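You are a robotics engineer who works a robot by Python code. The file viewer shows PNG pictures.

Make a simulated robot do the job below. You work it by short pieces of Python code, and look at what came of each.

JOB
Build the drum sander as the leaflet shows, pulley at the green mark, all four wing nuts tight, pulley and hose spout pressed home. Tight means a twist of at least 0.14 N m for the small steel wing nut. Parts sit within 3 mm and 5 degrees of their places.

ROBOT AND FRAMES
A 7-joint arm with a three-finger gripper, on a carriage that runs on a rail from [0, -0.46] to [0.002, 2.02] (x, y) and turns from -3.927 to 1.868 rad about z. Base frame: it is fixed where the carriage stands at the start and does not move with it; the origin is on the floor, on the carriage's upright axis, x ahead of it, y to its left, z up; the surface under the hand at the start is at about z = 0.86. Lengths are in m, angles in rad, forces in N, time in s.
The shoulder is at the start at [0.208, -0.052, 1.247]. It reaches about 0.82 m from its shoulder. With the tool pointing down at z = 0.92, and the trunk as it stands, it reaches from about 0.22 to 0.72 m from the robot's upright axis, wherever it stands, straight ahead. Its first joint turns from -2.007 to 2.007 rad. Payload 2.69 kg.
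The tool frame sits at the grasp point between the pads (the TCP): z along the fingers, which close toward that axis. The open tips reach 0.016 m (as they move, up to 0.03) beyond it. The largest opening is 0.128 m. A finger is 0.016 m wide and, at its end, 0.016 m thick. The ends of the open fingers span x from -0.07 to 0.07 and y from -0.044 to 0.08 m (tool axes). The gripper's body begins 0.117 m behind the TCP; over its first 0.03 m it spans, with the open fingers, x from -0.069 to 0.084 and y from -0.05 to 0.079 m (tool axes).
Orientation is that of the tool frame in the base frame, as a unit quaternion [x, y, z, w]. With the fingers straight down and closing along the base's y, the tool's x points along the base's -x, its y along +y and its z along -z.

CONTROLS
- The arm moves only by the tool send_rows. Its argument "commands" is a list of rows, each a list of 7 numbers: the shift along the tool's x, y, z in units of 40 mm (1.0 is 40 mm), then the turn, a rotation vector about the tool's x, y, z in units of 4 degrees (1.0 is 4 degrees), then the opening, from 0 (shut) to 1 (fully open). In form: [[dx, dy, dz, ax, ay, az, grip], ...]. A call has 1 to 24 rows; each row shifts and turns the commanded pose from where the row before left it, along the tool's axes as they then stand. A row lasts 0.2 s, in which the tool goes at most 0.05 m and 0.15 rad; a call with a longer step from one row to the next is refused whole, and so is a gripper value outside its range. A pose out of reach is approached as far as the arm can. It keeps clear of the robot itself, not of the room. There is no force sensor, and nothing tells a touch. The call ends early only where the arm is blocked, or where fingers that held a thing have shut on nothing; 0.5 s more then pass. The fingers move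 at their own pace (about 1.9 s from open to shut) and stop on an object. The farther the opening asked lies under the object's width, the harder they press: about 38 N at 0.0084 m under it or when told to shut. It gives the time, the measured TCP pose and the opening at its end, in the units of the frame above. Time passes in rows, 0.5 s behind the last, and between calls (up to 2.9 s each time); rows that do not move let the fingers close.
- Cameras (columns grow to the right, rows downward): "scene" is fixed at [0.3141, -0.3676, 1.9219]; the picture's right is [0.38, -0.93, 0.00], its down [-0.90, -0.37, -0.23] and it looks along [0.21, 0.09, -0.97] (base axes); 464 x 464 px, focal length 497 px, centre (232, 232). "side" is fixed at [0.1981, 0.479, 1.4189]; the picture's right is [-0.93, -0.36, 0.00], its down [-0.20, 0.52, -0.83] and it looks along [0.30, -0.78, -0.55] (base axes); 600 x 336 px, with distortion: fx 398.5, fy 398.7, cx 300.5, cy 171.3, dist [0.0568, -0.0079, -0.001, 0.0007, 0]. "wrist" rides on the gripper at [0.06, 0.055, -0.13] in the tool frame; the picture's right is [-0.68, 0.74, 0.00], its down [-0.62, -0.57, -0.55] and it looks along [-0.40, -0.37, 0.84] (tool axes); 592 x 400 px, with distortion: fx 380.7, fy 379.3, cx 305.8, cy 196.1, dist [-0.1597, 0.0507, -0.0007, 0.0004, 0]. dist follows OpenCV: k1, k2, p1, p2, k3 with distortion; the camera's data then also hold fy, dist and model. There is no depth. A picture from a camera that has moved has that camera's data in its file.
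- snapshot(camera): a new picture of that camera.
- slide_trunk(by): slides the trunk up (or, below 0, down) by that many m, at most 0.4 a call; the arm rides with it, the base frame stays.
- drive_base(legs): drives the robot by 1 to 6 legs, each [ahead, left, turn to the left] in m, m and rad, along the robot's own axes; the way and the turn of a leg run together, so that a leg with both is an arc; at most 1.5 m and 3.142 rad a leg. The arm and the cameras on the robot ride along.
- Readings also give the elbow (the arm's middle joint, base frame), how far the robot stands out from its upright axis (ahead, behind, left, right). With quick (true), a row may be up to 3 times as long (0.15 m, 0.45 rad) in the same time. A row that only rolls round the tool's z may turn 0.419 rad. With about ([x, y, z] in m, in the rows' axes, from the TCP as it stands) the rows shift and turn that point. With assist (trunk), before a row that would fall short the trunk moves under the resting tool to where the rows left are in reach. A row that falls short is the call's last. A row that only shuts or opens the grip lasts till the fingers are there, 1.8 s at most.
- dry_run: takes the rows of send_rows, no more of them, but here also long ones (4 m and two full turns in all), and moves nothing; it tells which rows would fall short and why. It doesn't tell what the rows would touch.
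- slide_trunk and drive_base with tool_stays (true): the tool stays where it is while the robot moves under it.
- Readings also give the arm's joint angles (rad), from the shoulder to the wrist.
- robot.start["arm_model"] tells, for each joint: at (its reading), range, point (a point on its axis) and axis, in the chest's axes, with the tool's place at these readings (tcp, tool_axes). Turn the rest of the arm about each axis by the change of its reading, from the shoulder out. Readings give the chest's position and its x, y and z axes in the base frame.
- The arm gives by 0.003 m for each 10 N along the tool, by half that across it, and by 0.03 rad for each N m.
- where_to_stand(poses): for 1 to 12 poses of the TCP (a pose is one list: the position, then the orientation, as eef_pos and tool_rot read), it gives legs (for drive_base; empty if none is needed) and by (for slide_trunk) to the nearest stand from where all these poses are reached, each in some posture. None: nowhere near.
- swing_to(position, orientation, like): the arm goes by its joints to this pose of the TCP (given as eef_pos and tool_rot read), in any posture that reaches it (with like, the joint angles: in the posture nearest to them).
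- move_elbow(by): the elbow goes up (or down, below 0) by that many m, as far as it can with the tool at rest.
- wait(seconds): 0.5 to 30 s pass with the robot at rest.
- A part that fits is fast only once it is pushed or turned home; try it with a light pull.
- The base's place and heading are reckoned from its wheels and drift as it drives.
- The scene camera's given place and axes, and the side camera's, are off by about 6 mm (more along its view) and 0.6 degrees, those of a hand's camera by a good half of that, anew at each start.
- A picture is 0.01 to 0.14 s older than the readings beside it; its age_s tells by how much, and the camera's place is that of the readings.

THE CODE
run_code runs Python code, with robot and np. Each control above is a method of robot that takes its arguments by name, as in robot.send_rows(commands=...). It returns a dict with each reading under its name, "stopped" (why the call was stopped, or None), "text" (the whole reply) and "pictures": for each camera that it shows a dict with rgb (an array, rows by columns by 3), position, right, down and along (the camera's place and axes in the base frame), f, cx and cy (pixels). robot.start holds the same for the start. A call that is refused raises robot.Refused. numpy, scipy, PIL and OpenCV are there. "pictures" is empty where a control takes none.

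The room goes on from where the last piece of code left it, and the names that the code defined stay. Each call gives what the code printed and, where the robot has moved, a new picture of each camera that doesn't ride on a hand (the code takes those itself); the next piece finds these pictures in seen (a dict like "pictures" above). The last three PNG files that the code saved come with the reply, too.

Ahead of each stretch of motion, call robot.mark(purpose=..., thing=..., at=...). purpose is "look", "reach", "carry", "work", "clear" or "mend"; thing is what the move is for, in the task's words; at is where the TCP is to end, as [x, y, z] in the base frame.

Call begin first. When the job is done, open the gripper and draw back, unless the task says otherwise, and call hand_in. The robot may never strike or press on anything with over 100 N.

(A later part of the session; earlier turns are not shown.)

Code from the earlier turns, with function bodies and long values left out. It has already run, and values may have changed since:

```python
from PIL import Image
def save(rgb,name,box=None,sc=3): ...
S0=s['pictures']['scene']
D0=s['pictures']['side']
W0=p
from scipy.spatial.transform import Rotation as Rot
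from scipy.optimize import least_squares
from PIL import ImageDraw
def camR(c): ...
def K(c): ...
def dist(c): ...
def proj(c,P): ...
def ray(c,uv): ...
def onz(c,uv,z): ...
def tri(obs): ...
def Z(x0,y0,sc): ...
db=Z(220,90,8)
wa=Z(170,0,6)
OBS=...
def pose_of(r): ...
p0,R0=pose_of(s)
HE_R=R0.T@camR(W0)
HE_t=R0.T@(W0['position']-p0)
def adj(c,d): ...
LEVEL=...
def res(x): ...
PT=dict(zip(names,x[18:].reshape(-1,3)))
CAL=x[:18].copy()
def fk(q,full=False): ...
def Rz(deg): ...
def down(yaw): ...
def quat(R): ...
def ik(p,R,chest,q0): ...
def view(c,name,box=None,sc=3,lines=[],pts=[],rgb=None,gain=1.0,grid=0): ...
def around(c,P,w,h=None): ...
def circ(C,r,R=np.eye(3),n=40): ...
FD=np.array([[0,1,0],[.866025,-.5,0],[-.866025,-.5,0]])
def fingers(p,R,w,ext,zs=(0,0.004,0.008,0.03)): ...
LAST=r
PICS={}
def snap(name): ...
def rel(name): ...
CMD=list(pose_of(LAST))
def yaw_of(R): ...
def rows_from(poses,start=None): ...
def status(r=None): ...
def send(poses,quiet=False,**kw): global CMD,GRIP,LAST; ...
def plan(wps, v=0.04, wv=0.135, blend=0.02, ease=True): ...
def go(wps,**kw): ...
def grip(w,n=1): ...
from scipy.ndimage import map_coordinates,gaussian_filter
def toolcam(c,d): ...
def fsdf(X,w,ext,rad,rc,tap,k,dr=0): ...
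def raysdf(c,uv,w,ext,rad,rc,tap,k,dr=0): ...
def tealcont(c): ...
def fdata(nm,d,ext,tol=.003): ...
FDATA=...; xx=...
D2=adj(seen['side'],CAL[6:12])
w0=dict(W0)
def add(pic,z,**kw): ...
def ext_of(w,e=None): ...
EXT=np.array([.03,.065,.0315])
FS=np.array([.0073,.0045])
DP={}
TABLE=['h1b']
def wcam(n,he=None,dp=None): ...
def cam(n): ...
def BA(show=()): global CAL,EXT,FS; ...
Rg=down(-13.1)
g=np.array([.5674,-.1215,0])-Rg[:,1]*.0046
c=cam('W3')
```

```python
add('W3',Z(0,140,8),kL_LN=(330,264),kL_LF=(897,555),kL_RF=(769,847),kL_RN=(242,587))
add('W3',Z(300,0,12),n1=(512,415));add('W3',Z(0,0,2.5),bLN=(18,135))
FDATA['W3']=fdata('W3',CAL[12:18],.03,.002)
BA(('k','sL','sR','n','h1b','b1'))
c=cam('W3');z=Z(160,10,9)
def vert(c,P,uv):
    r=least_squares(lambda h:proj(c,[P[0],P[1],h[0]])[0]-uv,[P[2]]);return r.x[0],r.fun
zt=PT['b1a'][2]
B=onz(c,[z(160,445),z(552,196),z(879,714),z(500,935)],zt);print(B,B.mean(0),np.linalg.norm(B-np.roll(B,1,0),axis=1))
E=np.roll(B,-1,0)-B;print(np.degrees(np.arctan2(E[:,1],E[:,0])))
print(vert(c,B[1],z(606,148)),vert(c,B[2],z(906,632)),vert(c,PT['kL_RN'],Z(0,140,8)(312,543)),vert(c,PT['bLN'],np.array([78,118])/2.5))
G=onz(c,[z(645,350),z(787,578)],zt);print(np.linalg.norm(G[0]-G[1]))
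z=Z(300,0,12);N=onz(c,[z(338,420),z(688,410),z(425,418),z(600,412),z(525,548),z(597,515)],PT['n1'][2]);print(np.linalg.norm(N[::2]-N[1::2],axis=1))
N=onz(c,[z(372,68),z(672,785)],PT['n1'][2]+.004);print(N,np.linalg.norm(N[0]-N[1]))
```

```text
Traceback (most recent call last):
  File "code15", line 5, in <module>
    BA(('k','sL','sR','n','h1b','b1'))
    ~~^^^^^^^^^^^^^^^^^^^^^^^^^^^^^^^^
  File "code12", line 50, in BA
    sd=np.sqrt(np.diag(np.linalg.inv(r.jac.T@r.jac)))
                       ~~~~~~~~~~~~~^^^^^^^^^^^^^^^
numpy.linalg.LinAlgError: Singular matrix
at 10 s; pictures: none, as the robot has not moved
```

```python
print(FS,CAL[12:18])
def raysdf(c,uv,w,ext,rad,rc,tap,k,dr=0):
    if len(uv)==0: return np.zeros(0),np.zeros(0)
    d=ray(c,uv);o=c['position'];zz=np.linspace(ext-.04,ext+.005,120);t=(zz[None]-o[2])/d[:,2:3];X=o+d[:,None]*t[...,None]
    sd,h=fsdf(X,w,ext,rad,rc,tap,k,dr);i=sd.argmin(1);return sd[np.arange(len(d)),i],h[np.arange(len(d)),i]
def fdata(nm,d,ext,tol=.002):
    c=PICS[nm];uv=tealcont(c);out=[];tc=toolcam(c,d);a=gaussian_filter(c['rgb'].astype(float),(.5,.5,0))
    for k in range(3):
        f=lambda u:raysdf(tc,u,c['w'],ext,.0075,.004,0,k)
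        sd,h=f(uv);u=uv[(abs(sd)<tol)&(h<.022)]
        if len(u)==0: out.append(u);continue
        n=np.c_[f(u+[2,0])[0]-f(u-[2,0])[0],f(u+[0,2])[0]-f(u-[0,2])[0]];n/=np.linalg.norm(n,axis=1,keepdims=True)
        t=np.linspace(-2.5,2.5,51);X=u[:,None]+n[:,None]*t[None,:,None]
        v=np.stack([map_coordinates(a[...,j],[X[...,1]-.5,X[...,0]-.5],order=3) for j in range(3)],-1);g=(np.gradient(v,axis=1)**2).sum(-1)
        i=g.argmax(1);ok=(i>3)&(i<47);out.append(X[np.arange(len(u)),i][ok])
    return out
for n in ['W1','W2','W3']:
    FDATA[n]=fdata(n,xx[:6],ext_of(PICS[n]['w']));print([len(a) for a in FDATA[n]])
FS=np.array([.0075,.004])
_inv=np.linalg.inv;np.linalg.inv=np.linalg.pinv
BA(('k','sL','sR','n','h1b','b1'))
c=cam('W3');z=Z(160,10,9)
def vert(c,P,uv):
    r=least_squares(lambda h:proj(c,[P[0],P[1],h[0]])[0]-uv,[P[2]]);return r.x[0],r.fun
zt=PT['b1a'][2]
B=onz(c,[z(160,445),z(552,196),z(879,714),z(500,935)],zt);print(B,B.mean(0),np.linalg.norm(B-np.roll(B,1,0),axis=1))
E=np.roll(B,-1,0)-B;print(np.degrees(np.arctan2(E[:,1],E[:,0])))
print(vert(c,B[1],z(606,148)),vert(c,B[2],z(906,632)),vert(c,PT['kL_RN'],Z(0,140,8)(312,543)),vert(c,PT['bLN'],np.array([78,118])/2.5))
G=onz(c,[z(645,350),z(787,578)],zt);print(np.linalg.norm(G[0]-G[1]))
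z=Z(300,0,12);N=onz(c,[z(338,420),z(688,410),z(425,418),z(600,412),z(525,548),z(597,515)],PT['n1'][2]);print(np.linalg.norm(N[::2]-N[1::2],axis=1))
N=onz(c,[z(372,68),z(672,785)],PT['n1'][2]+.004);print(N,np.linalg.norm(N[0]-N[1]))
im=view(c,None,(190,80,410,280),6);d=ImageDraw.Draw(im)
for k in range(3):
    for u in (FDATA['W3'][k]-[190,80])*6: d.ellipse([u[0]-1,u[1]-1,u[0]+1,u[1]+1],fill=(255,0,0))
im.save('a.png')
```

```text
[ 0.0073 -0.0006] [-0.0015 -0.0039  0.008  -0.0022  0.0047 -0.0021]
[93, 93, 93]
[78, 82, 82]
[71, 83, 90]
code12:50: RuntimeWarning: invalid value encountered in sqrt
  sd=np.sqrt(np.diag(np.linalg.inv(r.jac.T@r.jac)))
[[ 0.0039 -0.0002  0.0069  0.0121  0.0103  0.0047]
 [ 0.0012 -0.0019  0.0067  0.0053  0.0033  0.0059]
 [-0.0016 -0.0042  0.008  -0.0025  0.0046 -0.0018]] sd [0.0003 0.0004 0.0004 0.0018 0.002  0.0013] [0.0299 0.0708 0.0299] [ 0.0079 -0.0111] rms 0.505446231372997
W0 [ 0.23  0.23  0.04 -1.03 -0.5   0.36]
W2 [-0.14 -0.03  0.1   0.07 -0.66  0.2 ]
W3 [-0.08  0.05 -0.12  0.62 -0.01 -0.24]
 bad D tL_LN [-1.2  0.1]
sLF [ 0.5252 -0.1909  0.9545]
sLN [ 0.4571 -0.1904  0.9545]
sRF [ 0.5247 -0.4411  0.9545]
sRN [ 0.4565 -0.4402  0.9546]
kL_LF [ 0.5068 -0.1787  0.9194]
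kL_LN [ 0.4754 -0.1785  0.9196]
kL_RN [ 0.4757 -0.2025  0.9198]
kL_RF [ 0.5069 -0.2028  0.9197]
kR_LF [ 0.5056 -0.43    0.9197]
kR_LN [ 0.476  -0.4298  0.9197]
kR_RN [ 0.4761 -0.4532  0.9196]
kR_RF [ 0.5067 -0.4527  0.9196]
h1b [ 0.5805 -0.454   0.8582]
n1 [ 0.5544 -0.076   0.8633]
n2 [ 0.4866 -0.0545  0.8634]
n3 [ 0.4708 -0.1088  0.8633]
n4 [0.4393 0.0038 0.8633]
b1a [ 0.5847 -0.1133  0.8716]
b1b [ 0.5796 -0.1363  0.8718]
b1c [ 0.5504 -0.1297  0.8718]
b1d [ 0.5559 -0.1064  0.8718]
[[ 0.4981 -0.1251  0.8716]
 [ 0.5089 -0.1037  0.8716]
 [ 0.5356 -0.1171  0.8716]
 [ 0.525  -0.1388  0.8716]] [ 0.5169 -0.1212  0.8716] [0.0302 0.024  0.0299 0.0241]
[  63.2408  -26.6707 -115.9723  153.0497]
(np.float64(0.8570339504272573), array([-0.0845, -0.0924])) (np.float64(0.8570033656575451), array([0.0857, 0.0292])) (np.float64(0.9144147047830486), array([-1.7728, -1.6955])) (np.float64(0.8561501033346731), array([-0.6965, -1.921 ]))
0.01311331725009956
[0.0132 0.0066 0.003 ]
[[ 0.5422 -0.0687  0.8673]
 [ 0.5671 -0.0831  0.8673]] 0.028819948190571133
at 10 s; pictures: a.png
```

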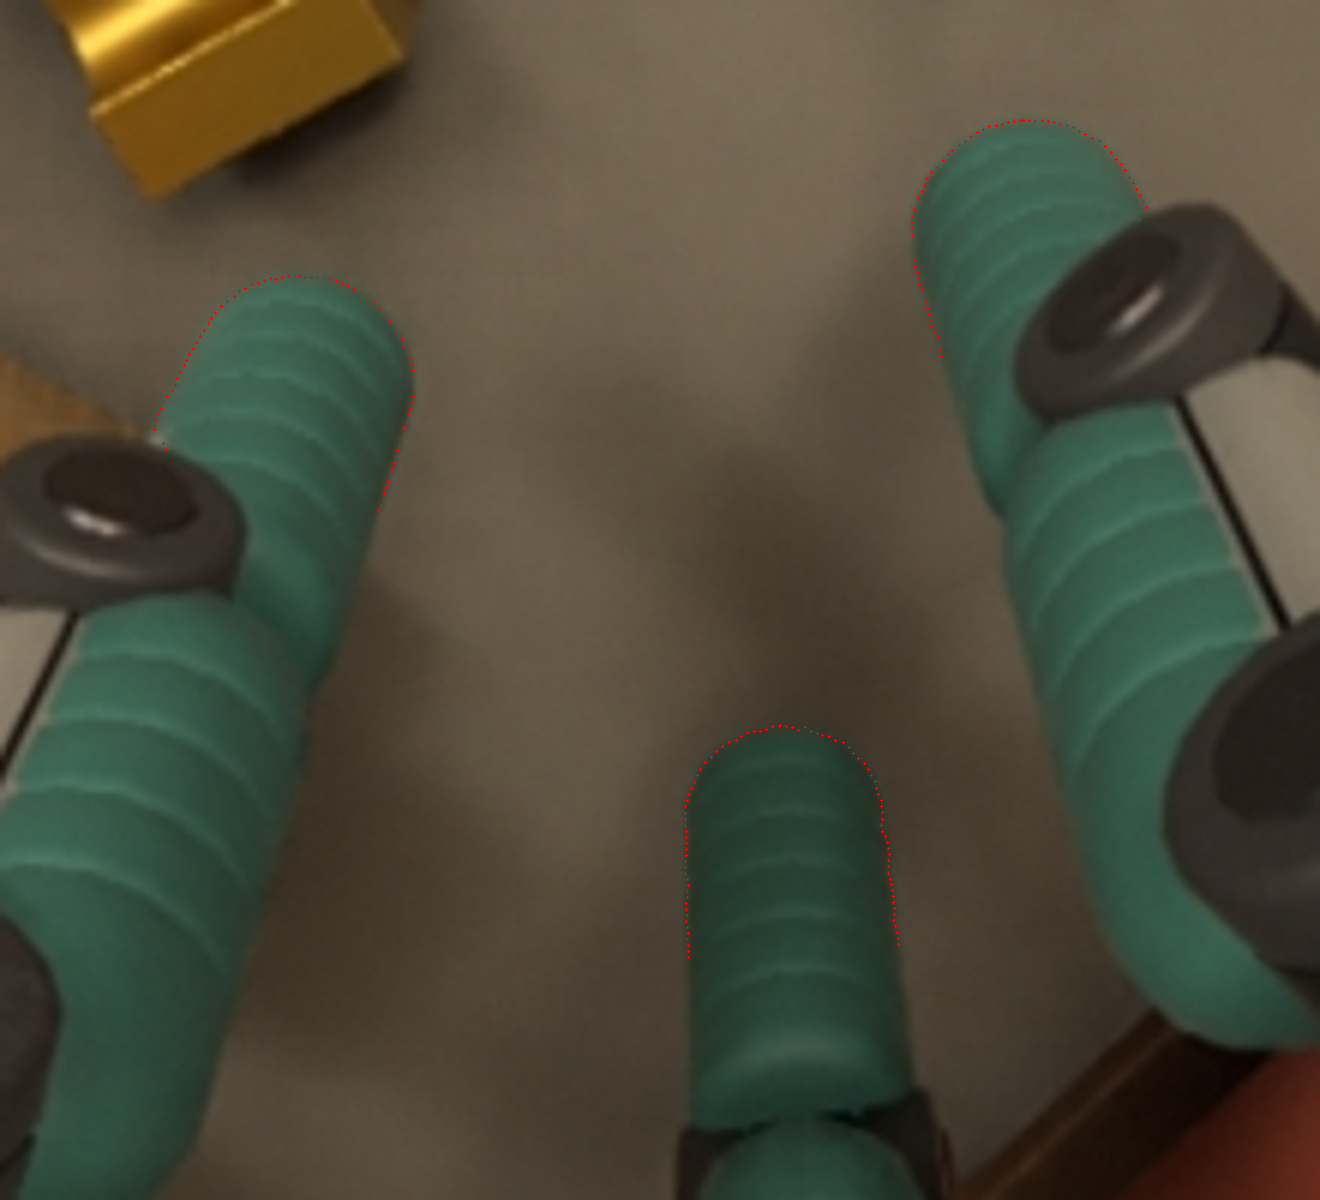

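```python
SIDE={'W0':D0['rgb'],'W2':D2['rgb'],'W3':seen['side']['rgb']}
def dcam(rgb=None):
    c=cam('D');c['rgb']=seen['side']['rgb'] if rgb is None else rgb;return c
def scam(rgb=None):
    c=cam('S');c['rgb']=seen['scene']['rgb'] if rgb is None else rgb;return c
ims=[]
for n in SIDE:
    w=cam(n);d=dcam(SIDE[n]);e=ext_of(w['w'])
    for k in range(3):
        P=w['p']+w['R']@(FD[k]*(w['w']/2+.008)+[0,0,e])
        ims.append(view(d,None,around(d,P,12),18,fingers(w['p'],w['R'],w['w'],e,(0,))))
def tile(ims,nc,name):
    W,H=max(i.width for i in ims),max(i.height for i in ims);o=Image.new('RGB',(W*nc,H*((len(ims)+nc-1)//nc)))
    for i,m in enumerate(ims): o.paste(m,(W*(i%nc),H*(i//nc)))
    o.save(name)
tile(ims,3,'a.png')
```

```text
at 10 s; pictures: a.png
```

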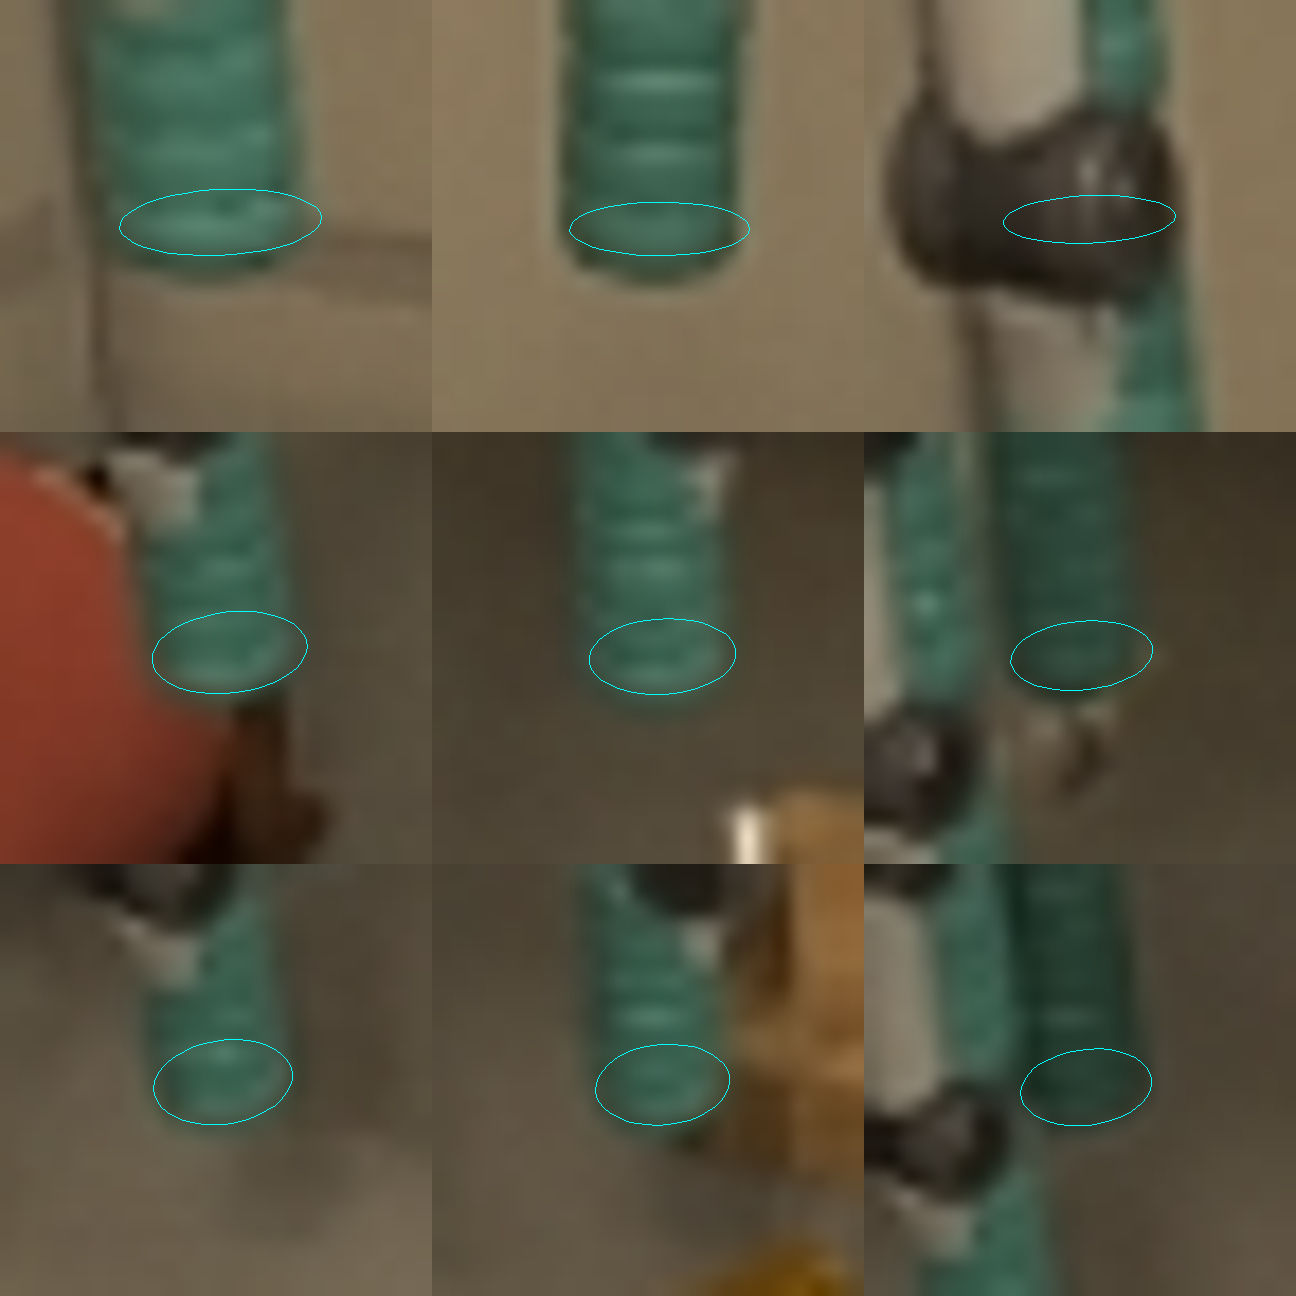

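```python
np.linalg.inv=_inv
def raysdf(c,uv,w,ext,rad,rc,tap,k,dr=0):
    if len(uv)==0: return np.zeros(0),np.zeros(0)
    d=ray(c,uv);o=c['position'];t0=d@(FD[k]*(w/2+.008)+[0,0,ext-.01]-o);lo=t0-.06;hi=t0+.04
    for it in range(3):
        t=np.linspace(lo,hi,21).T;sd,h=fsdf(o+d[:,None]*t[...,None],w,ext,rad,rc,tap,k,dr);i=sd.argmin(1);j=np.arange(len(d));st=(hi-lo)/20;lo=t[j,i]-st;hi=t[j,i]+st
    return sd[j,i],h[j,i]
def intool(c,w):
    o=dict(c);o['position']=w['R'].T@(c['position']-w['p']);o['right'],o['down'],o['along']=(w['R'].T@camR(c)).T;o['w']=w['w'];return o
def fdata2(tc,ext,tol,ks=(0,1,2)):
    uv=tealcont(tc);out=[];a=gaussian_filter(tc['rgb'].astype(float),(.5,.5,0))
    for k in range(3):
        f=lambda u:raysdf(tc,u,tc['w'],ext,.0075,.004,0,k)
        sd,h=f(uv);u=uv[(abs(sd)<tol)&(h<.018)]
        if len(u)==0 or k not in ks: out.append(u[:0]);continue
        n=np.c_[f(u+[1,0])[0]-f(u-[1,0])[0],f(u+[0,1])[0]-f(u-[0,1])[0]];n/=np.linalg.norm(n,axis=1,keepdims=True)
        t=np.linspace(-2,2,41);X=u[:,None]+n[:,None]*t[None,:,None]
        v=np.stack([map_coordinates(a[...,j],[X[...,1]-.5,X[...,0]-.5],order=3) for j in range(3)],-1);g=(np.gradient(v,axis=1)**2).sum(-1)
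        i=g.argmax(1);ok=(i>3)&(i<37);out.append(X[np.arange(len(u)),i][ok])
    return out
FSIDE={n:fdata2(intool(dcam(SIDE[n]),cam(n)),ext_of(PICS[n]['w'])+.003,.003,(0,1) if n=='W0' else (0,1,2)) for n in SIDE}
print({n:[len(a) for a in v] for n,v in FSIDE.items()})
def BA(show=()):
    global CAL,EXT,FS
    names=[k for k in OBS if len(OBS[k])>=2];pics=sorted({c for k in names for c in OBS[k]}-{'S','D'})
    P0=np.array([PT[k] if k in PT else tri([(cam(c),uv) for c,uv in OBS[k].items()])[0] for k in names]);o=23+6*len(pics)
    IDX={cn:[i for i,k in enumerate(names) if cn in OBS[k]] for cn in pics+['S','D']};UV={cn:np.array([OBS[names[i]][cn] for i in IDX[cn]]) for cn in IDX}
    cache={}
    def fres(x):
        key=x[12:23].tobytes()
        if key not in cache:
            cache[key]=np.concatenate([raysdf(toolcam(PICS[n],x[12:18]),FDATA[n][k][::6],PICS[n]['w'],ext_of(PICS[n]['w'],x[18:21]),x[21],x[22],0,k)[0]/.0004 for n in FDATA for k in range(3)])
        r=[cache[key]]
        for n in FSIDE:
            j=23+6*pics.index(n);key=(n,'s',np.r_[x[6:12],x[18:23],x[j:j+6]].tobytes())
            if key not in cache:
                tc=intool(gc('D',x),gc(n,x));cache[key]=np.concatenate([raysdf(tc,FSIDE[n][k][::3],tc['w'],ext_of(tc['w'],x[18:21]),x[21],x[22],0,k)[0]/.0007 for k in range(3)])
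            r.append(cache[key])
        return np.concatenate(r)
    def gc(cn,x):
        if cn=='S': a=x[:6]
        elif cn=='D': a=x[6:12]
        else: j=23+6*pics.index(cn);a=np.r_[x[12:18],x[j:j+6]]
        key=(cn,a.tobytes())
        if key not in cache: cache[key]=adj(S0,a) if cn=='S' else adj(D0,a) if cn=='D' else wcam(cn,a[:6],a[6:])
        return cache[key]
    def res(x):
        P=x[o:].reshape(-1,3);r=[((proj(gc(cn,x),P[IDX[cn]])-UV[cn])/0.4).ravel() for cn in IDX]
        sg=np.array([.004,.004,.008,.007,.007,.007]);r+=[x[:6]/sg,x[6:12]/sg,x[12:18]/(sg*.6),(x[18:23]-[.03,.065,.0315,.008,.004])/[.0004,.02,.01,.001,.0003],[(ext_of(.128,x[18:21])-.016)/.0004],fres(x)]
        for i,n in enumerate(pics): r.append(x[23+6*i:29+6*i]/np.array([.0003,.002 if n=='W0' else .0003,.0003,.0015,.0015,.0015]))
        for L in LEVEL:
            z=np.array([P[names.index(k),2] for k in L if k in names]);r.append((z-z.mean())/0.0003)
        return np.concatenate(r)
    x0=np.r_[CAL,EXT,FS,np.concatenate([DP.get(n,np.zeros(6)) for n in pics]),P0.ravel()]
    r=least_squares(res,x0,loss='soft_l1',f_scale=1.5,x_scale=.001,max_nfev=25);x=r.x
    CAL=x[:18].copy();EXT=x[18:21].copy();FS=x[21:23].copy();PT.update(zip(names,x[o:].reshape(-1,3)))
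    for i,n in enumerate(pics): DP[n]=x[23+6*i:29+6*i].copy()
    sd=np.sqrt(np.abs(np.diag(np.linalg.pinv(r.jac.T@r.jac))))
    print(CAL.reshape(3,6),'sd',sd[12:18],EXT,FS,'rms',np.sqrt((r.fun**2).mean()))
    for n in pics: print(n,(DP[n]*1e3).round(2))
    for cn in IDX:
        e=proj(cam(cn),[PT[names[i]] for i in IDX[cn]])-UV[cn]
        for i,ee in zip(IDX[cn],e):
            if np.linalg.norm(ee)>1.1: print(' bad',cn,names[i],ee.round(1))
    for k in names:
        if k.startswith(tuple(show)): print(k,PT[k])
FS=np.array([.0079,.004]);BA(('k','sL','sR','n','h1b','b1'))
c=cam('W3');z=Z(160,10,9);zt=np.mean([PT['b1'+k][2] for k in 'abcd'])
B=onz(c,[z(160,445),z(552,196),z(879,714),z(500,935)],zt);print(B,B.mean(0),np.linalg.norm(B-np.roll(B,1,0),axis=1))
E=np.roll(B,-1,0)-B;print(np.degrees(np.arctan2(E[:,1],E[:,0])));print(vert(c,B[1],z(606,148)),vert(c,B[2],z(906,632)))
```

```text
{'W0': [21, 29, 0], 'W2': [0, 21, 20], 'W3': [0, 19, 14]}
[[ 0.0047 -0.0007  0.004   0.0119  0.0095  0.0046]
 [ 0.0028 -0.0042  0.0049  0.0052  0.0022  0.0064]
 [-0.0013 -0.0024  0.0057 -0.0005  0.0027 -0.0029]] sd [0.0003 0.0004 0.0004 0.0018 0.0018 0.0011] [0.03   0.0708 0.0297] [0.0079 0.004 ] rms 0.6137351460324117
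W0 [ 0.22  0.21 -0.01 -1.05 -2.3   0.55]
W2 [ 0.04 -0.01  0.19 -0.03 -0.    0.05]
W3 [-0.3   0.04 -0.19  0.73 -0.1  -0.44]
 bad D tL_LN [-1.3  0.1]
sLF [ 0.5251 -0.191   0.9572]
sLN [ 0.4568 -0.1906  0.9572]
sRF [ 0.5244 -0.4413  0.9572]
sRN [ 0.4562 -0.4406  0.9573]
kL_LF [ 0.5065 -0.1789  0.9221]
kL_LN [ 0.4751 -0.1787  0.9223]
kL_RN [ 0.4754 -0.2028  0.9225]
kL_RF [ 0.5066 -0.203   0.9224]
kR_LF [ 0.5053 -0.4302  0.9223]
kR_LN [ 0.4757 -0.4301  0.9223]
kR_RN [ 0.4758 -0.4535  0.9222]
kR_RF [ 0.5064 -0.4529  0.9222]
h1b [ 0.5801 -0.4543  0.8606]
n1 [ 0.554 -0.076  0.866]
n2 [ 0.4862 -0.0546  0.8661]
n3 [ 0.4703 -0.1089  0.866 ]
n4 [0.4387 0.0036 0.866 ]
b1a [ 0.5843 -0.1133  0.8743]
b1b [ 0.5792 -0.1364  0.8744]
b1c [ 0.55   -0.1297  0.8745]
b1d [ 0.5555 -0.1065  0.8744]
[[ 0.4977 -0.1252  0.8744]
 [ 0.5085 -0.1037  0.8744]
 [ 0.5353 -0.1171  0.8744]
 [ 0.5247 -0.1388  0.8744]] [ 0.5166 -0.1212  0.8744] [0.0302 0.024  0.0299 0.0241]
[  63.2202  -26.6513 -115.9851  153.0914]
(np.float64(0.8598204779827981), array([-0.0205, -0.023 ])) (np.float64(0.8597268122453059), array([0.1613, 0.0565]))
at 10 s; pictures: none, as the robot has not moved
```

```python
def rebase():
    global CMD
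    CMD=list(pose_of(LAST))
def box(C,dims,R):
    a,b,h=dims[0]/2,dims[1]/2,dims[2];q=np.array([[a,b,0],[-a,b,0],[-a,-b,0],[a,-b,0],[a,b,0]]);t=q+[0,0,h]
    L=[q,t]+[np.array([q[i],t[i]]) for i in range(4)]
    return [np.array(C)+np.concatenate([np.linspace(l[i],l[i+1],6) for i in range(len(l)-1)])@R.T for l in L]
BD=(.030,.024,.0145)
Rg=down(-26.5);g=np.array([.5166,-.1212,0])-Rg[:,1]*.0046
robot.mark(purpose='reach',thing='first brass bearing',at=[g[0],g[1],0.8955])
rebase();go([([g[0]+.008,g[1],0.921],Rg,None),([g[0],g[1],0.910],Rg,None)],v=.025,blend=.01)
snap('W4');c=cam('W4');view(c,'a.png',(200,70,420,280),6,box([.5166,-.1212,.86],BD,Rz(-26.5)));view(c,'b.png',None,2.5,pts=list(PT.values()))
```

```text
t 11.4 p [ 0.5146 -0.1251  0.9106] yaw -26.49 w 0.0446 | meas-cmd mm [0.1 0.2 0.6] mrad [2.9 3.4 0.2] | q [-0.258, -0.155, 0.923, 2.018, -0.033, 0.232, 0.794] chest z 1.2676 stopped None
a.png Z(200,70,6)
b.png Z(0,0,2.5)
at 11 s; pictures: scene, side, a.png, b.png
```

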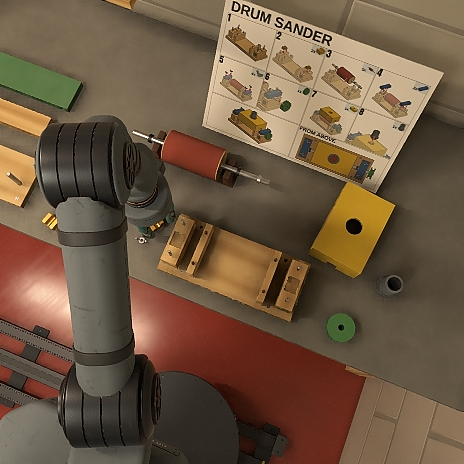

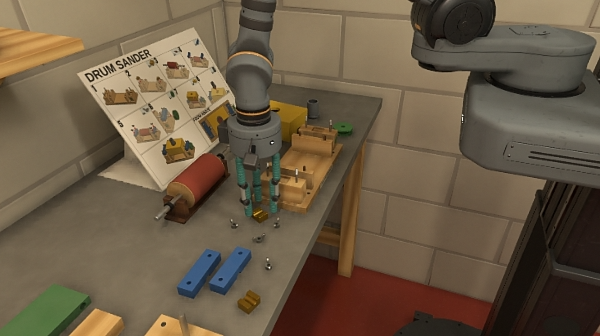

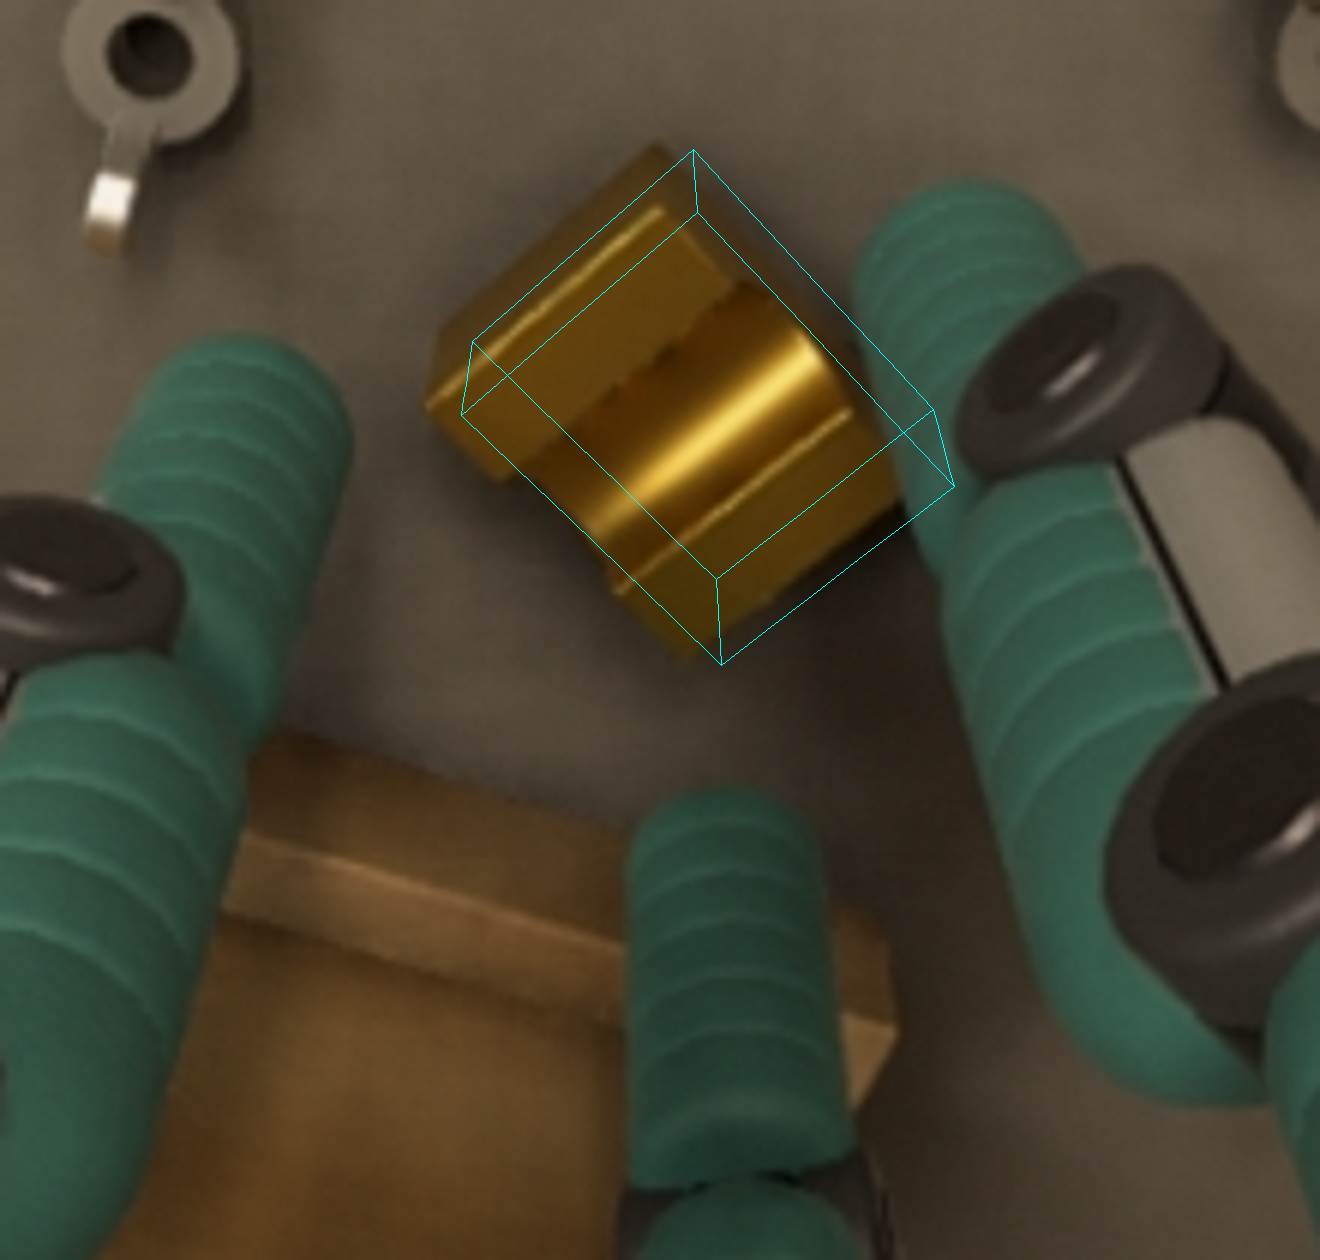

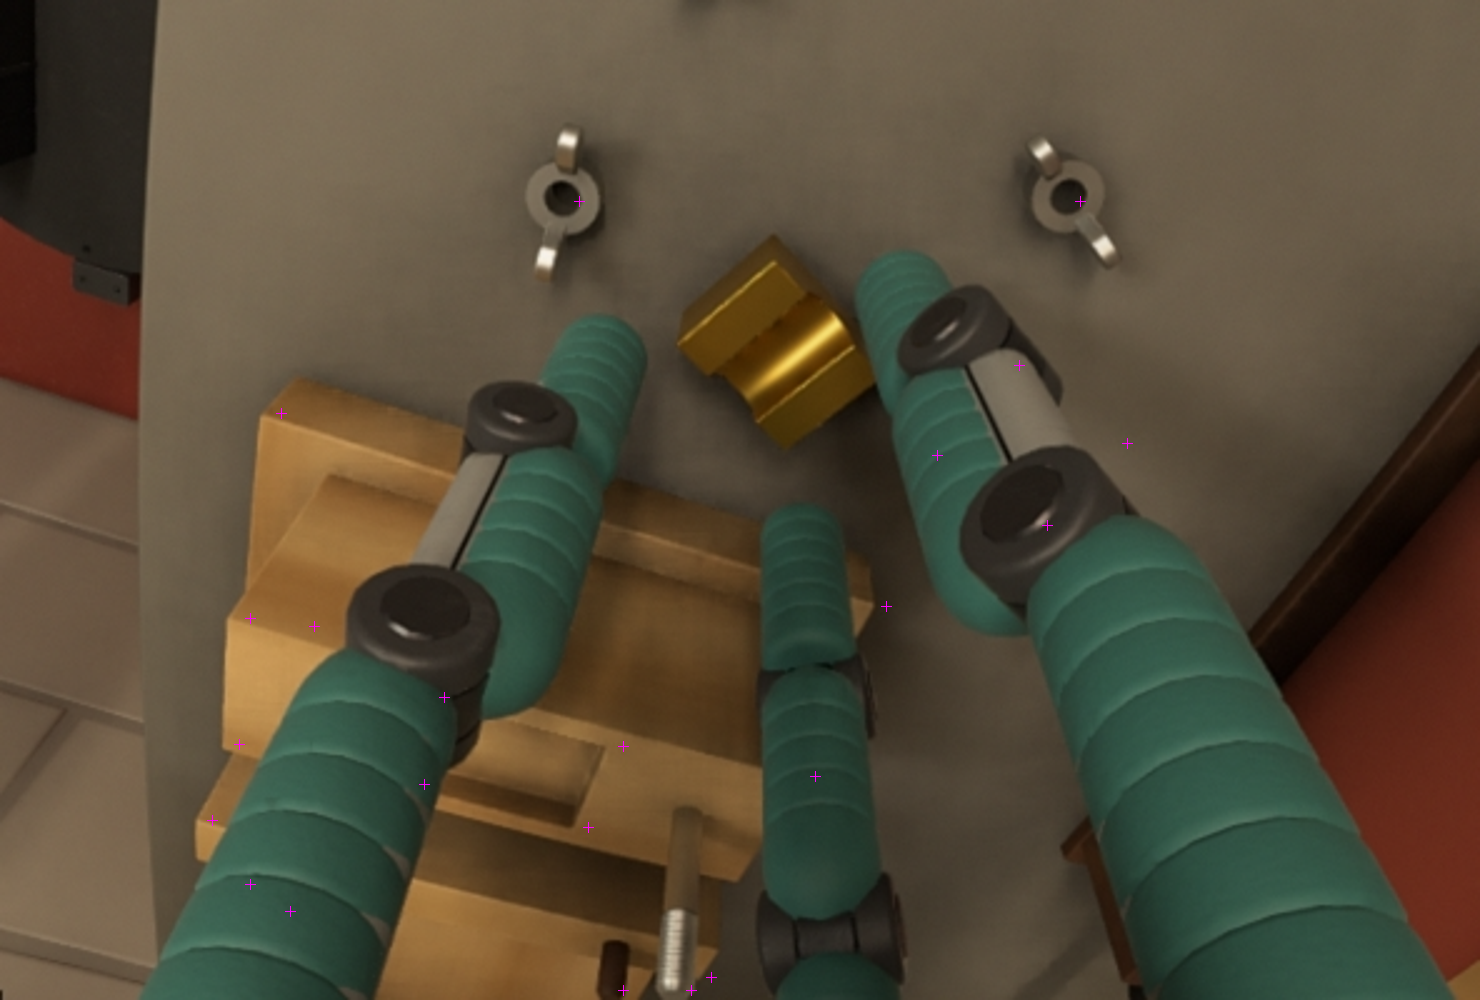

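```python
a=PICS['W4'];b=snap('W4b');print(a['age_s'],b['age_s'],a['p'],b['p'],a['pr'],Rot.from_matrix(a['R']@b['R'].T).as_rotvec())
c=cam('W4b');view(c,'a.png',None,2.5,box([.5166,-.1212,.86],BD,Rz(-26.5)),pts=list(PT.values()))
print(LAST['text'])
for n in ['W1','W2','W3','W4']:
    w=PICS[n];p_,R_=fk(w['q']);print(n,w['age_s'],(p_+[0.0009,-0.3004,1.2676]-w['pr'])*1e3,(w['p']-w['pr'])*1e3,Rot.from_matrix(R_@w['R'].T).as_rotvec()*1e3)
```

```text
0.134 0.134 [ 0.5131 -0.126   0.9115] [ 0.5131 -0.126   0.9115] [ 0.5146 -0.1251  0.9106] [0. 0. 0.]
a.png Z(0,0,2.5)
clock: 11.4
eef_pos: [0.5146, -0.1251, 0.9106]
tool_rot: [0.229, 0.973, 0.001, -0.002]
gripper_width: 0.0446
joint angles: [-0.258, -0.155, 0.923, 2.018, -0.033, 0.232, 0.794]
elbow: [0.44, -0.159, 1.4147]
joints allow a turn about the tool's z of: [2.443, -3.84]
trunk travel left (down, up): [-0.884, 0.106]
robot x, y, heading: [-0.0017, -0.3022, 0.004]
stands out: [0.587, 0.219, 2.53, 0.37]
chest position: [0.0008, -0.3, 1.2676]
chest axes: [[1.0, 0.0, 0.0001], [0.0, 1.0, 0.0], [-0.0001, 0.0, 1.0]]
W1 0.132 [0.8393 0.6415 0.7485] [1.2878 0.6464 1.1246] [ 1.0573 -1.7914 -2.8106]
W2 0.111 [-0.5516 -0.4573  0.4068] [-1.106   0.2803  0.6681] [ 1.1257 -2.1159 -0.7716]
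W3 0.14 [ 0.8344 -0.3331  1.0364] [ 1.6057 -0.6122  0.0035] [ 0.7633 -4.0237 -0.885 ]
W4 0.134 [ 0.6504 -1.1181  0.8742] [-1.5268 -0.8974  0.8642] [-0.8676 -3.1879 -2.6879]
at 11 s; pictures: a.png
```

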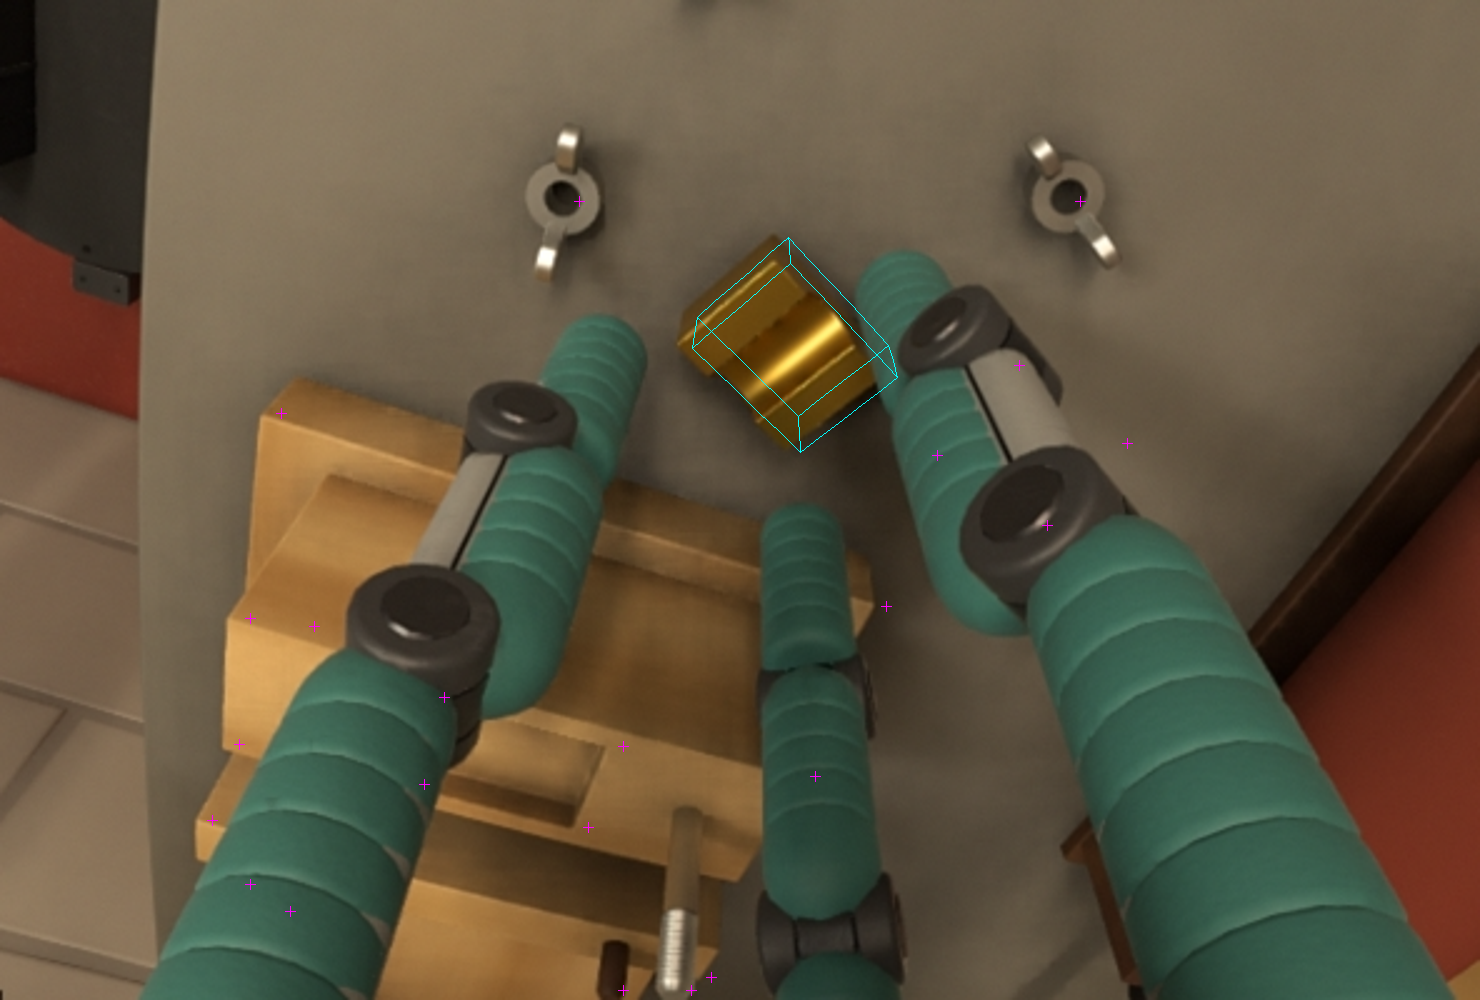

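```python
RR={'W0':R0,'W1':R0,'W2':Rot.from_rotvec([-.0043,-.0036,.0003]).as_matrix()@down(-10),'W3':Rot.from_rotvec([-.0024,-.0037,.0022]).as_matrix()@down(-13.1),'W4':pose_of(LAST)[1]}
PICS['W0']['pr']=p0
for n,R_ in RR.items():
    w=PICS[n];print(n,Rot.from_matrix(R_@w['R'].T).as_rotvec()*1e3);w['R']=R_;w['p']=w['pr']
def snap(name):
    w=dict(robot.snapshot(camera='wrist')['pictures']['wrist']);w['p'],w['R']=pose_of(LAST);w['w']=LAST['gripper_width'];w['q']=np.array(LAST['joint angles']);w['cmd']=[CMD[0].copy(),CMD[1].copy()]
    PICS[name]=w;DP.pop(name,None);return wcam(name)
add('W4',Z(0,0,2.5),n1=(1068,196),bLN=(262,417),kL_LF=(606,746),kL_RF=(572,828),tL_LN=(230,620),tL_RN=(222,747),wL_LN=(197,822),sLF=(673,988))
add('W4',Z(200,70,6),n3=(151,55),bLF=(899,1028),b1e=(424,404),b1f=(660,203),b1h=(686,664))
add('W3',Z(160,10,9),b1e=(160,445),b1f=(552,196),b1h=(500,935));LEVEL[-1]+=['b1e','b1f','b1h']
import inspect
PSIG=np.array([.0005,.0005,.0005,.002,.002,.002])
def BA(show=()):
    global CAL,EXT,FS
    names=[k for k in OBS if len(OBS[k])>=2];pics=sorted({c for k in names for c in OBS[k]}-{'S','D'})
    P0=np.array([PT[k] if k in PT else tri([(cam(c),uv) for c,uv in OBS[k].items()])[0] for k in names]);o=23+6*len(pics)
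    IDX={cn:[i for i,k in enumerate(names) if cn in OBS[k]] for cn in pics+['S','D']};UV={cn:np.array([OBS[names[i]][cn] for i in IDX[cn]]) for cn in IDX}
    cache={}
    def fres(x):
        key=x[12:23].tobytes()
        if key not in cache:
            cache[key]=np.concatenate([raysdf(toolcam(PICS[n],x[12:18]),FDATA[n][k][::6],PICS[n]['w'],ext_of(PICS[n]['w'],x[18:21]),x[21],x[22],0,k)[0]/.0004 for n in FDATA for k in range(3)])
        r=[cache[key]]
        for n in FSIDE:
            j=23+6*pics.index(n);key=(n,'s',np.r_[x[6:12],x[18:23],x[j:j+6]].tobytes())
            if key not in cache:
                tc=intool(gc('D',x),gc(n,x));cache[key]=np.concatenate([raysdf(tc,FSIDE[n][k][::3],tc['w'],ext_of(tc['w'],x[18:21]),x[21],x[22],0,k)[0]/.0007 for k in range(3)])
            r.append(cache[key])
        return np.concatenate(r)
    def gc(cn,x):
        if cn=='S': a=x[:6]
        elif cn=='D': a=x[6:12]
        else: j=23+6*pics.index(cn);a=np.r_[x[12:18],x[j:j+6]]
        key=(cn,a.tobytes())
        if key not in cache: cache[key]=adj(S0,a) if cn=='S' else adj(D0,a) if cn=='D' else wcam(cn,a[:6],a[6:])
        return cache[key]
    def res(x):
        P=x[o:].reshape(-1,3);r=[((proj(gc(cn,x),P[IDX[cn]])-UV[cn])/0.4).ravel() for cn in IDX]
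        sg=np.array([.004,.004,.008,.007,.007,.007]);r+=[x[:6]/sg,x[6:12]/sg,x[12:18]/(sg*.6),(x[18:23]-[.03,.065,.0315,.008,.004])/[.0004,.02,.01,.001,.0003],[(ext_of(.128,x[18:21])-.016)/.0004],fres(x)]
        for i,n in enumerate(pics): r.append(x[23+6*i:29+6*i]/(PSIG*[1,3 if n=='W0' else 1,1,1,1,1]))
        for L in LEVEL:
            z=np.array([P[names.index(k),2] for k in L if k in names]);r.append((z-z.mean())/0.0003)
        return np.concatenate(r)
    x0=np.r_[CAL,EXT,FS,np.concatenate([DP.get(n,np.zeros(6)) for n in pics]),P0.ravel()]
    r=least_squares(res,x0,loss='soft_l1',f_scale=1.5,x_scale=.001,max_nfev=25);x=r.x
    CAL=x[:18].copy();EXT=x[18:21].copy();FS=x[21:23].copy();PT.update(zip(names,x[o:].reshape(-1,3)))
    for i,n in enumerate(pics): DP[n]=x[23+6*i:29+6*i].copy()
    sd=np.sqrt(np.abs(np.diag(np.linalg.pinv(r.jac.T@r.jac))))
    print(CAL.reshape(3,6),'sd',sd[12:18],EXT,FS,'rms',np.sqrt((r.fun**2).mean()))
    for n in pics: print(n,(DP[n]*1e3).round(2))
    for cn in IDX:
        e=proj(cam(cn),[PT[names[i]] for i in IDX[cn]])-UV[cn]
        for i,ee in zip(IDX[cn],e):
            if np.linalg.norm(ee)>1.1: print(' bad',cn,names[i],ee.round(1))
    for k in names:
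        if k.startswith(tuple(show)): print(k,PT[k])
BA(('k','sL','sR','n','h1b','b1'));print((PT['b1f']+PT['b1h'])/2)
```

```text
W0 [-0.  0. -0.]
W1 [ 0.8486 -0.3646 -4.3144]
W2 [-0.8561 -3.0014 -1.3839]
W3 [-0.5786 -2.2833 -2.9248]
W4 [-2.504  -1.9297 -1.1704]
[[ 0.006  -0.      0.0054  0.0116  0.0071  0.0058]
 [ 0.0018 -0.005   0.005   0.0039  0.0041  0.0055]
 [-0.0011 -0.0018  0.0056  0.0029  0.0015 -0.0033]] sd [0.0003 0.0004 0.0004 0.0019 0.0018 0.0011] [0.03   0.0707 0.0297] [0.0079 0.004 ] rms 0.6464383644194962
W0 [ 0.15  0.3  -0.16 -1.12 -2.77 -0.12]
W2 [-1.76  0.47  0.56  0.69  2.66  0.43]
W3 [ 0.2  -0.11 -0.19  0.58  0.43  0.86]
W4 [ 0.36 -0.22 -0.13 -0.14 -1.85 -0.97]
 bad W4 bLN [ 0.4 -1.4]
 bad D tL_LN [-1.2  0. ]
sLF [ 0.5239 -0.1905  0.9565]
sLN [ 0.4558 -0.1903  0.9568]
sRF [ 0.5231 -0.4406  0.9568]
sRN [ 0.4549 -0.4399  0.9569]
kL_LF [ 0.5053 -0.1782  0.9222]
kL_LN [ 0.474  -0.178   0.9226]
kL_RN [ 0.4742 -0.202   0.9227]
kL_RF [ 0.5054 -0.2023  0.9226]
kR_LF [ 0.5039 -0.4291  0.9226]
kR_LN [ 0.4743 -0.429   0.9226]
kR_RN [ 0.4745 -0.4523  0.9225]
kR_RF [ 0.505  -0.4518  0.9225]
h1b [ 0.5785 -0.4533  0.8602]
n1 [ 0.553  -0.0754  0.8663]
n2 [ 0.4851 -0.054   0.8664]
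n3 [ 0.4694 -0.1082  0.8663]
n4 [0.4378 0.0042 0.8664]
b1a [ 0.583  -0.1127  0.8748]
b1b [ 0.5779 -0.1357  0.8749]
b1c [ 0.5487 -0.1291  0.8749]
b1d [ 0.5543 -0.1059  0.8749]
b1e [ 0.4967 -0.1242  0.8749]
b1f [ 0.5075 -0.103   0.8749]
b1h [ 0.5236 -0.1382  0.8749]
[ 0.5155 -0.1206  0.8749]
at 11 s; pictures: none, as the robot has not moved
```

```python
def basefrom(n):
    global CMD
    c=cam(n);CMD=[c['p'].copy(),c['R'].copy()]
def hold(poses,w=None,n=1):
    p,R,g=poses[-1];return poses+[(p,R,g if w is None else w/.128)]*n
basefrom('W4');g=np.array([.5155,-.1206,0])-Rg[:,1]*.0046;g[2]=.8957
send(hold(hold(plan([(g,Rg,None)],v=.012)),.026))
c=snap('W5');view(c,'a.png',(200,70,420,280),6,box([.5155,-.1206,.8603],BD,Rz(-26.5)),pts=[PT['n3'],PT['bLF']])
d=dcam(robot.snapshot(camera='side')['pictures']['side']['rgb']);view(d,'b.png',around(d,g,50),9)
```

```text
t 13.5 p [ 0.5125 -0.1257  0.8969] yaw -26.60 w 0.0317 | meas-cmd mm [-0.9 -1.   1.2] mrad [-4.4 -1.  -1.7] | q [-0.272, -0.145, 0.97, 2.004, -0.068, 0.195, 0.852] chest z 1.2676 stopped None
a.png Z(200,70,6)
b.png Z(210,153,9)
at 14 s; pictures: scene, side, a.png, b.png
```

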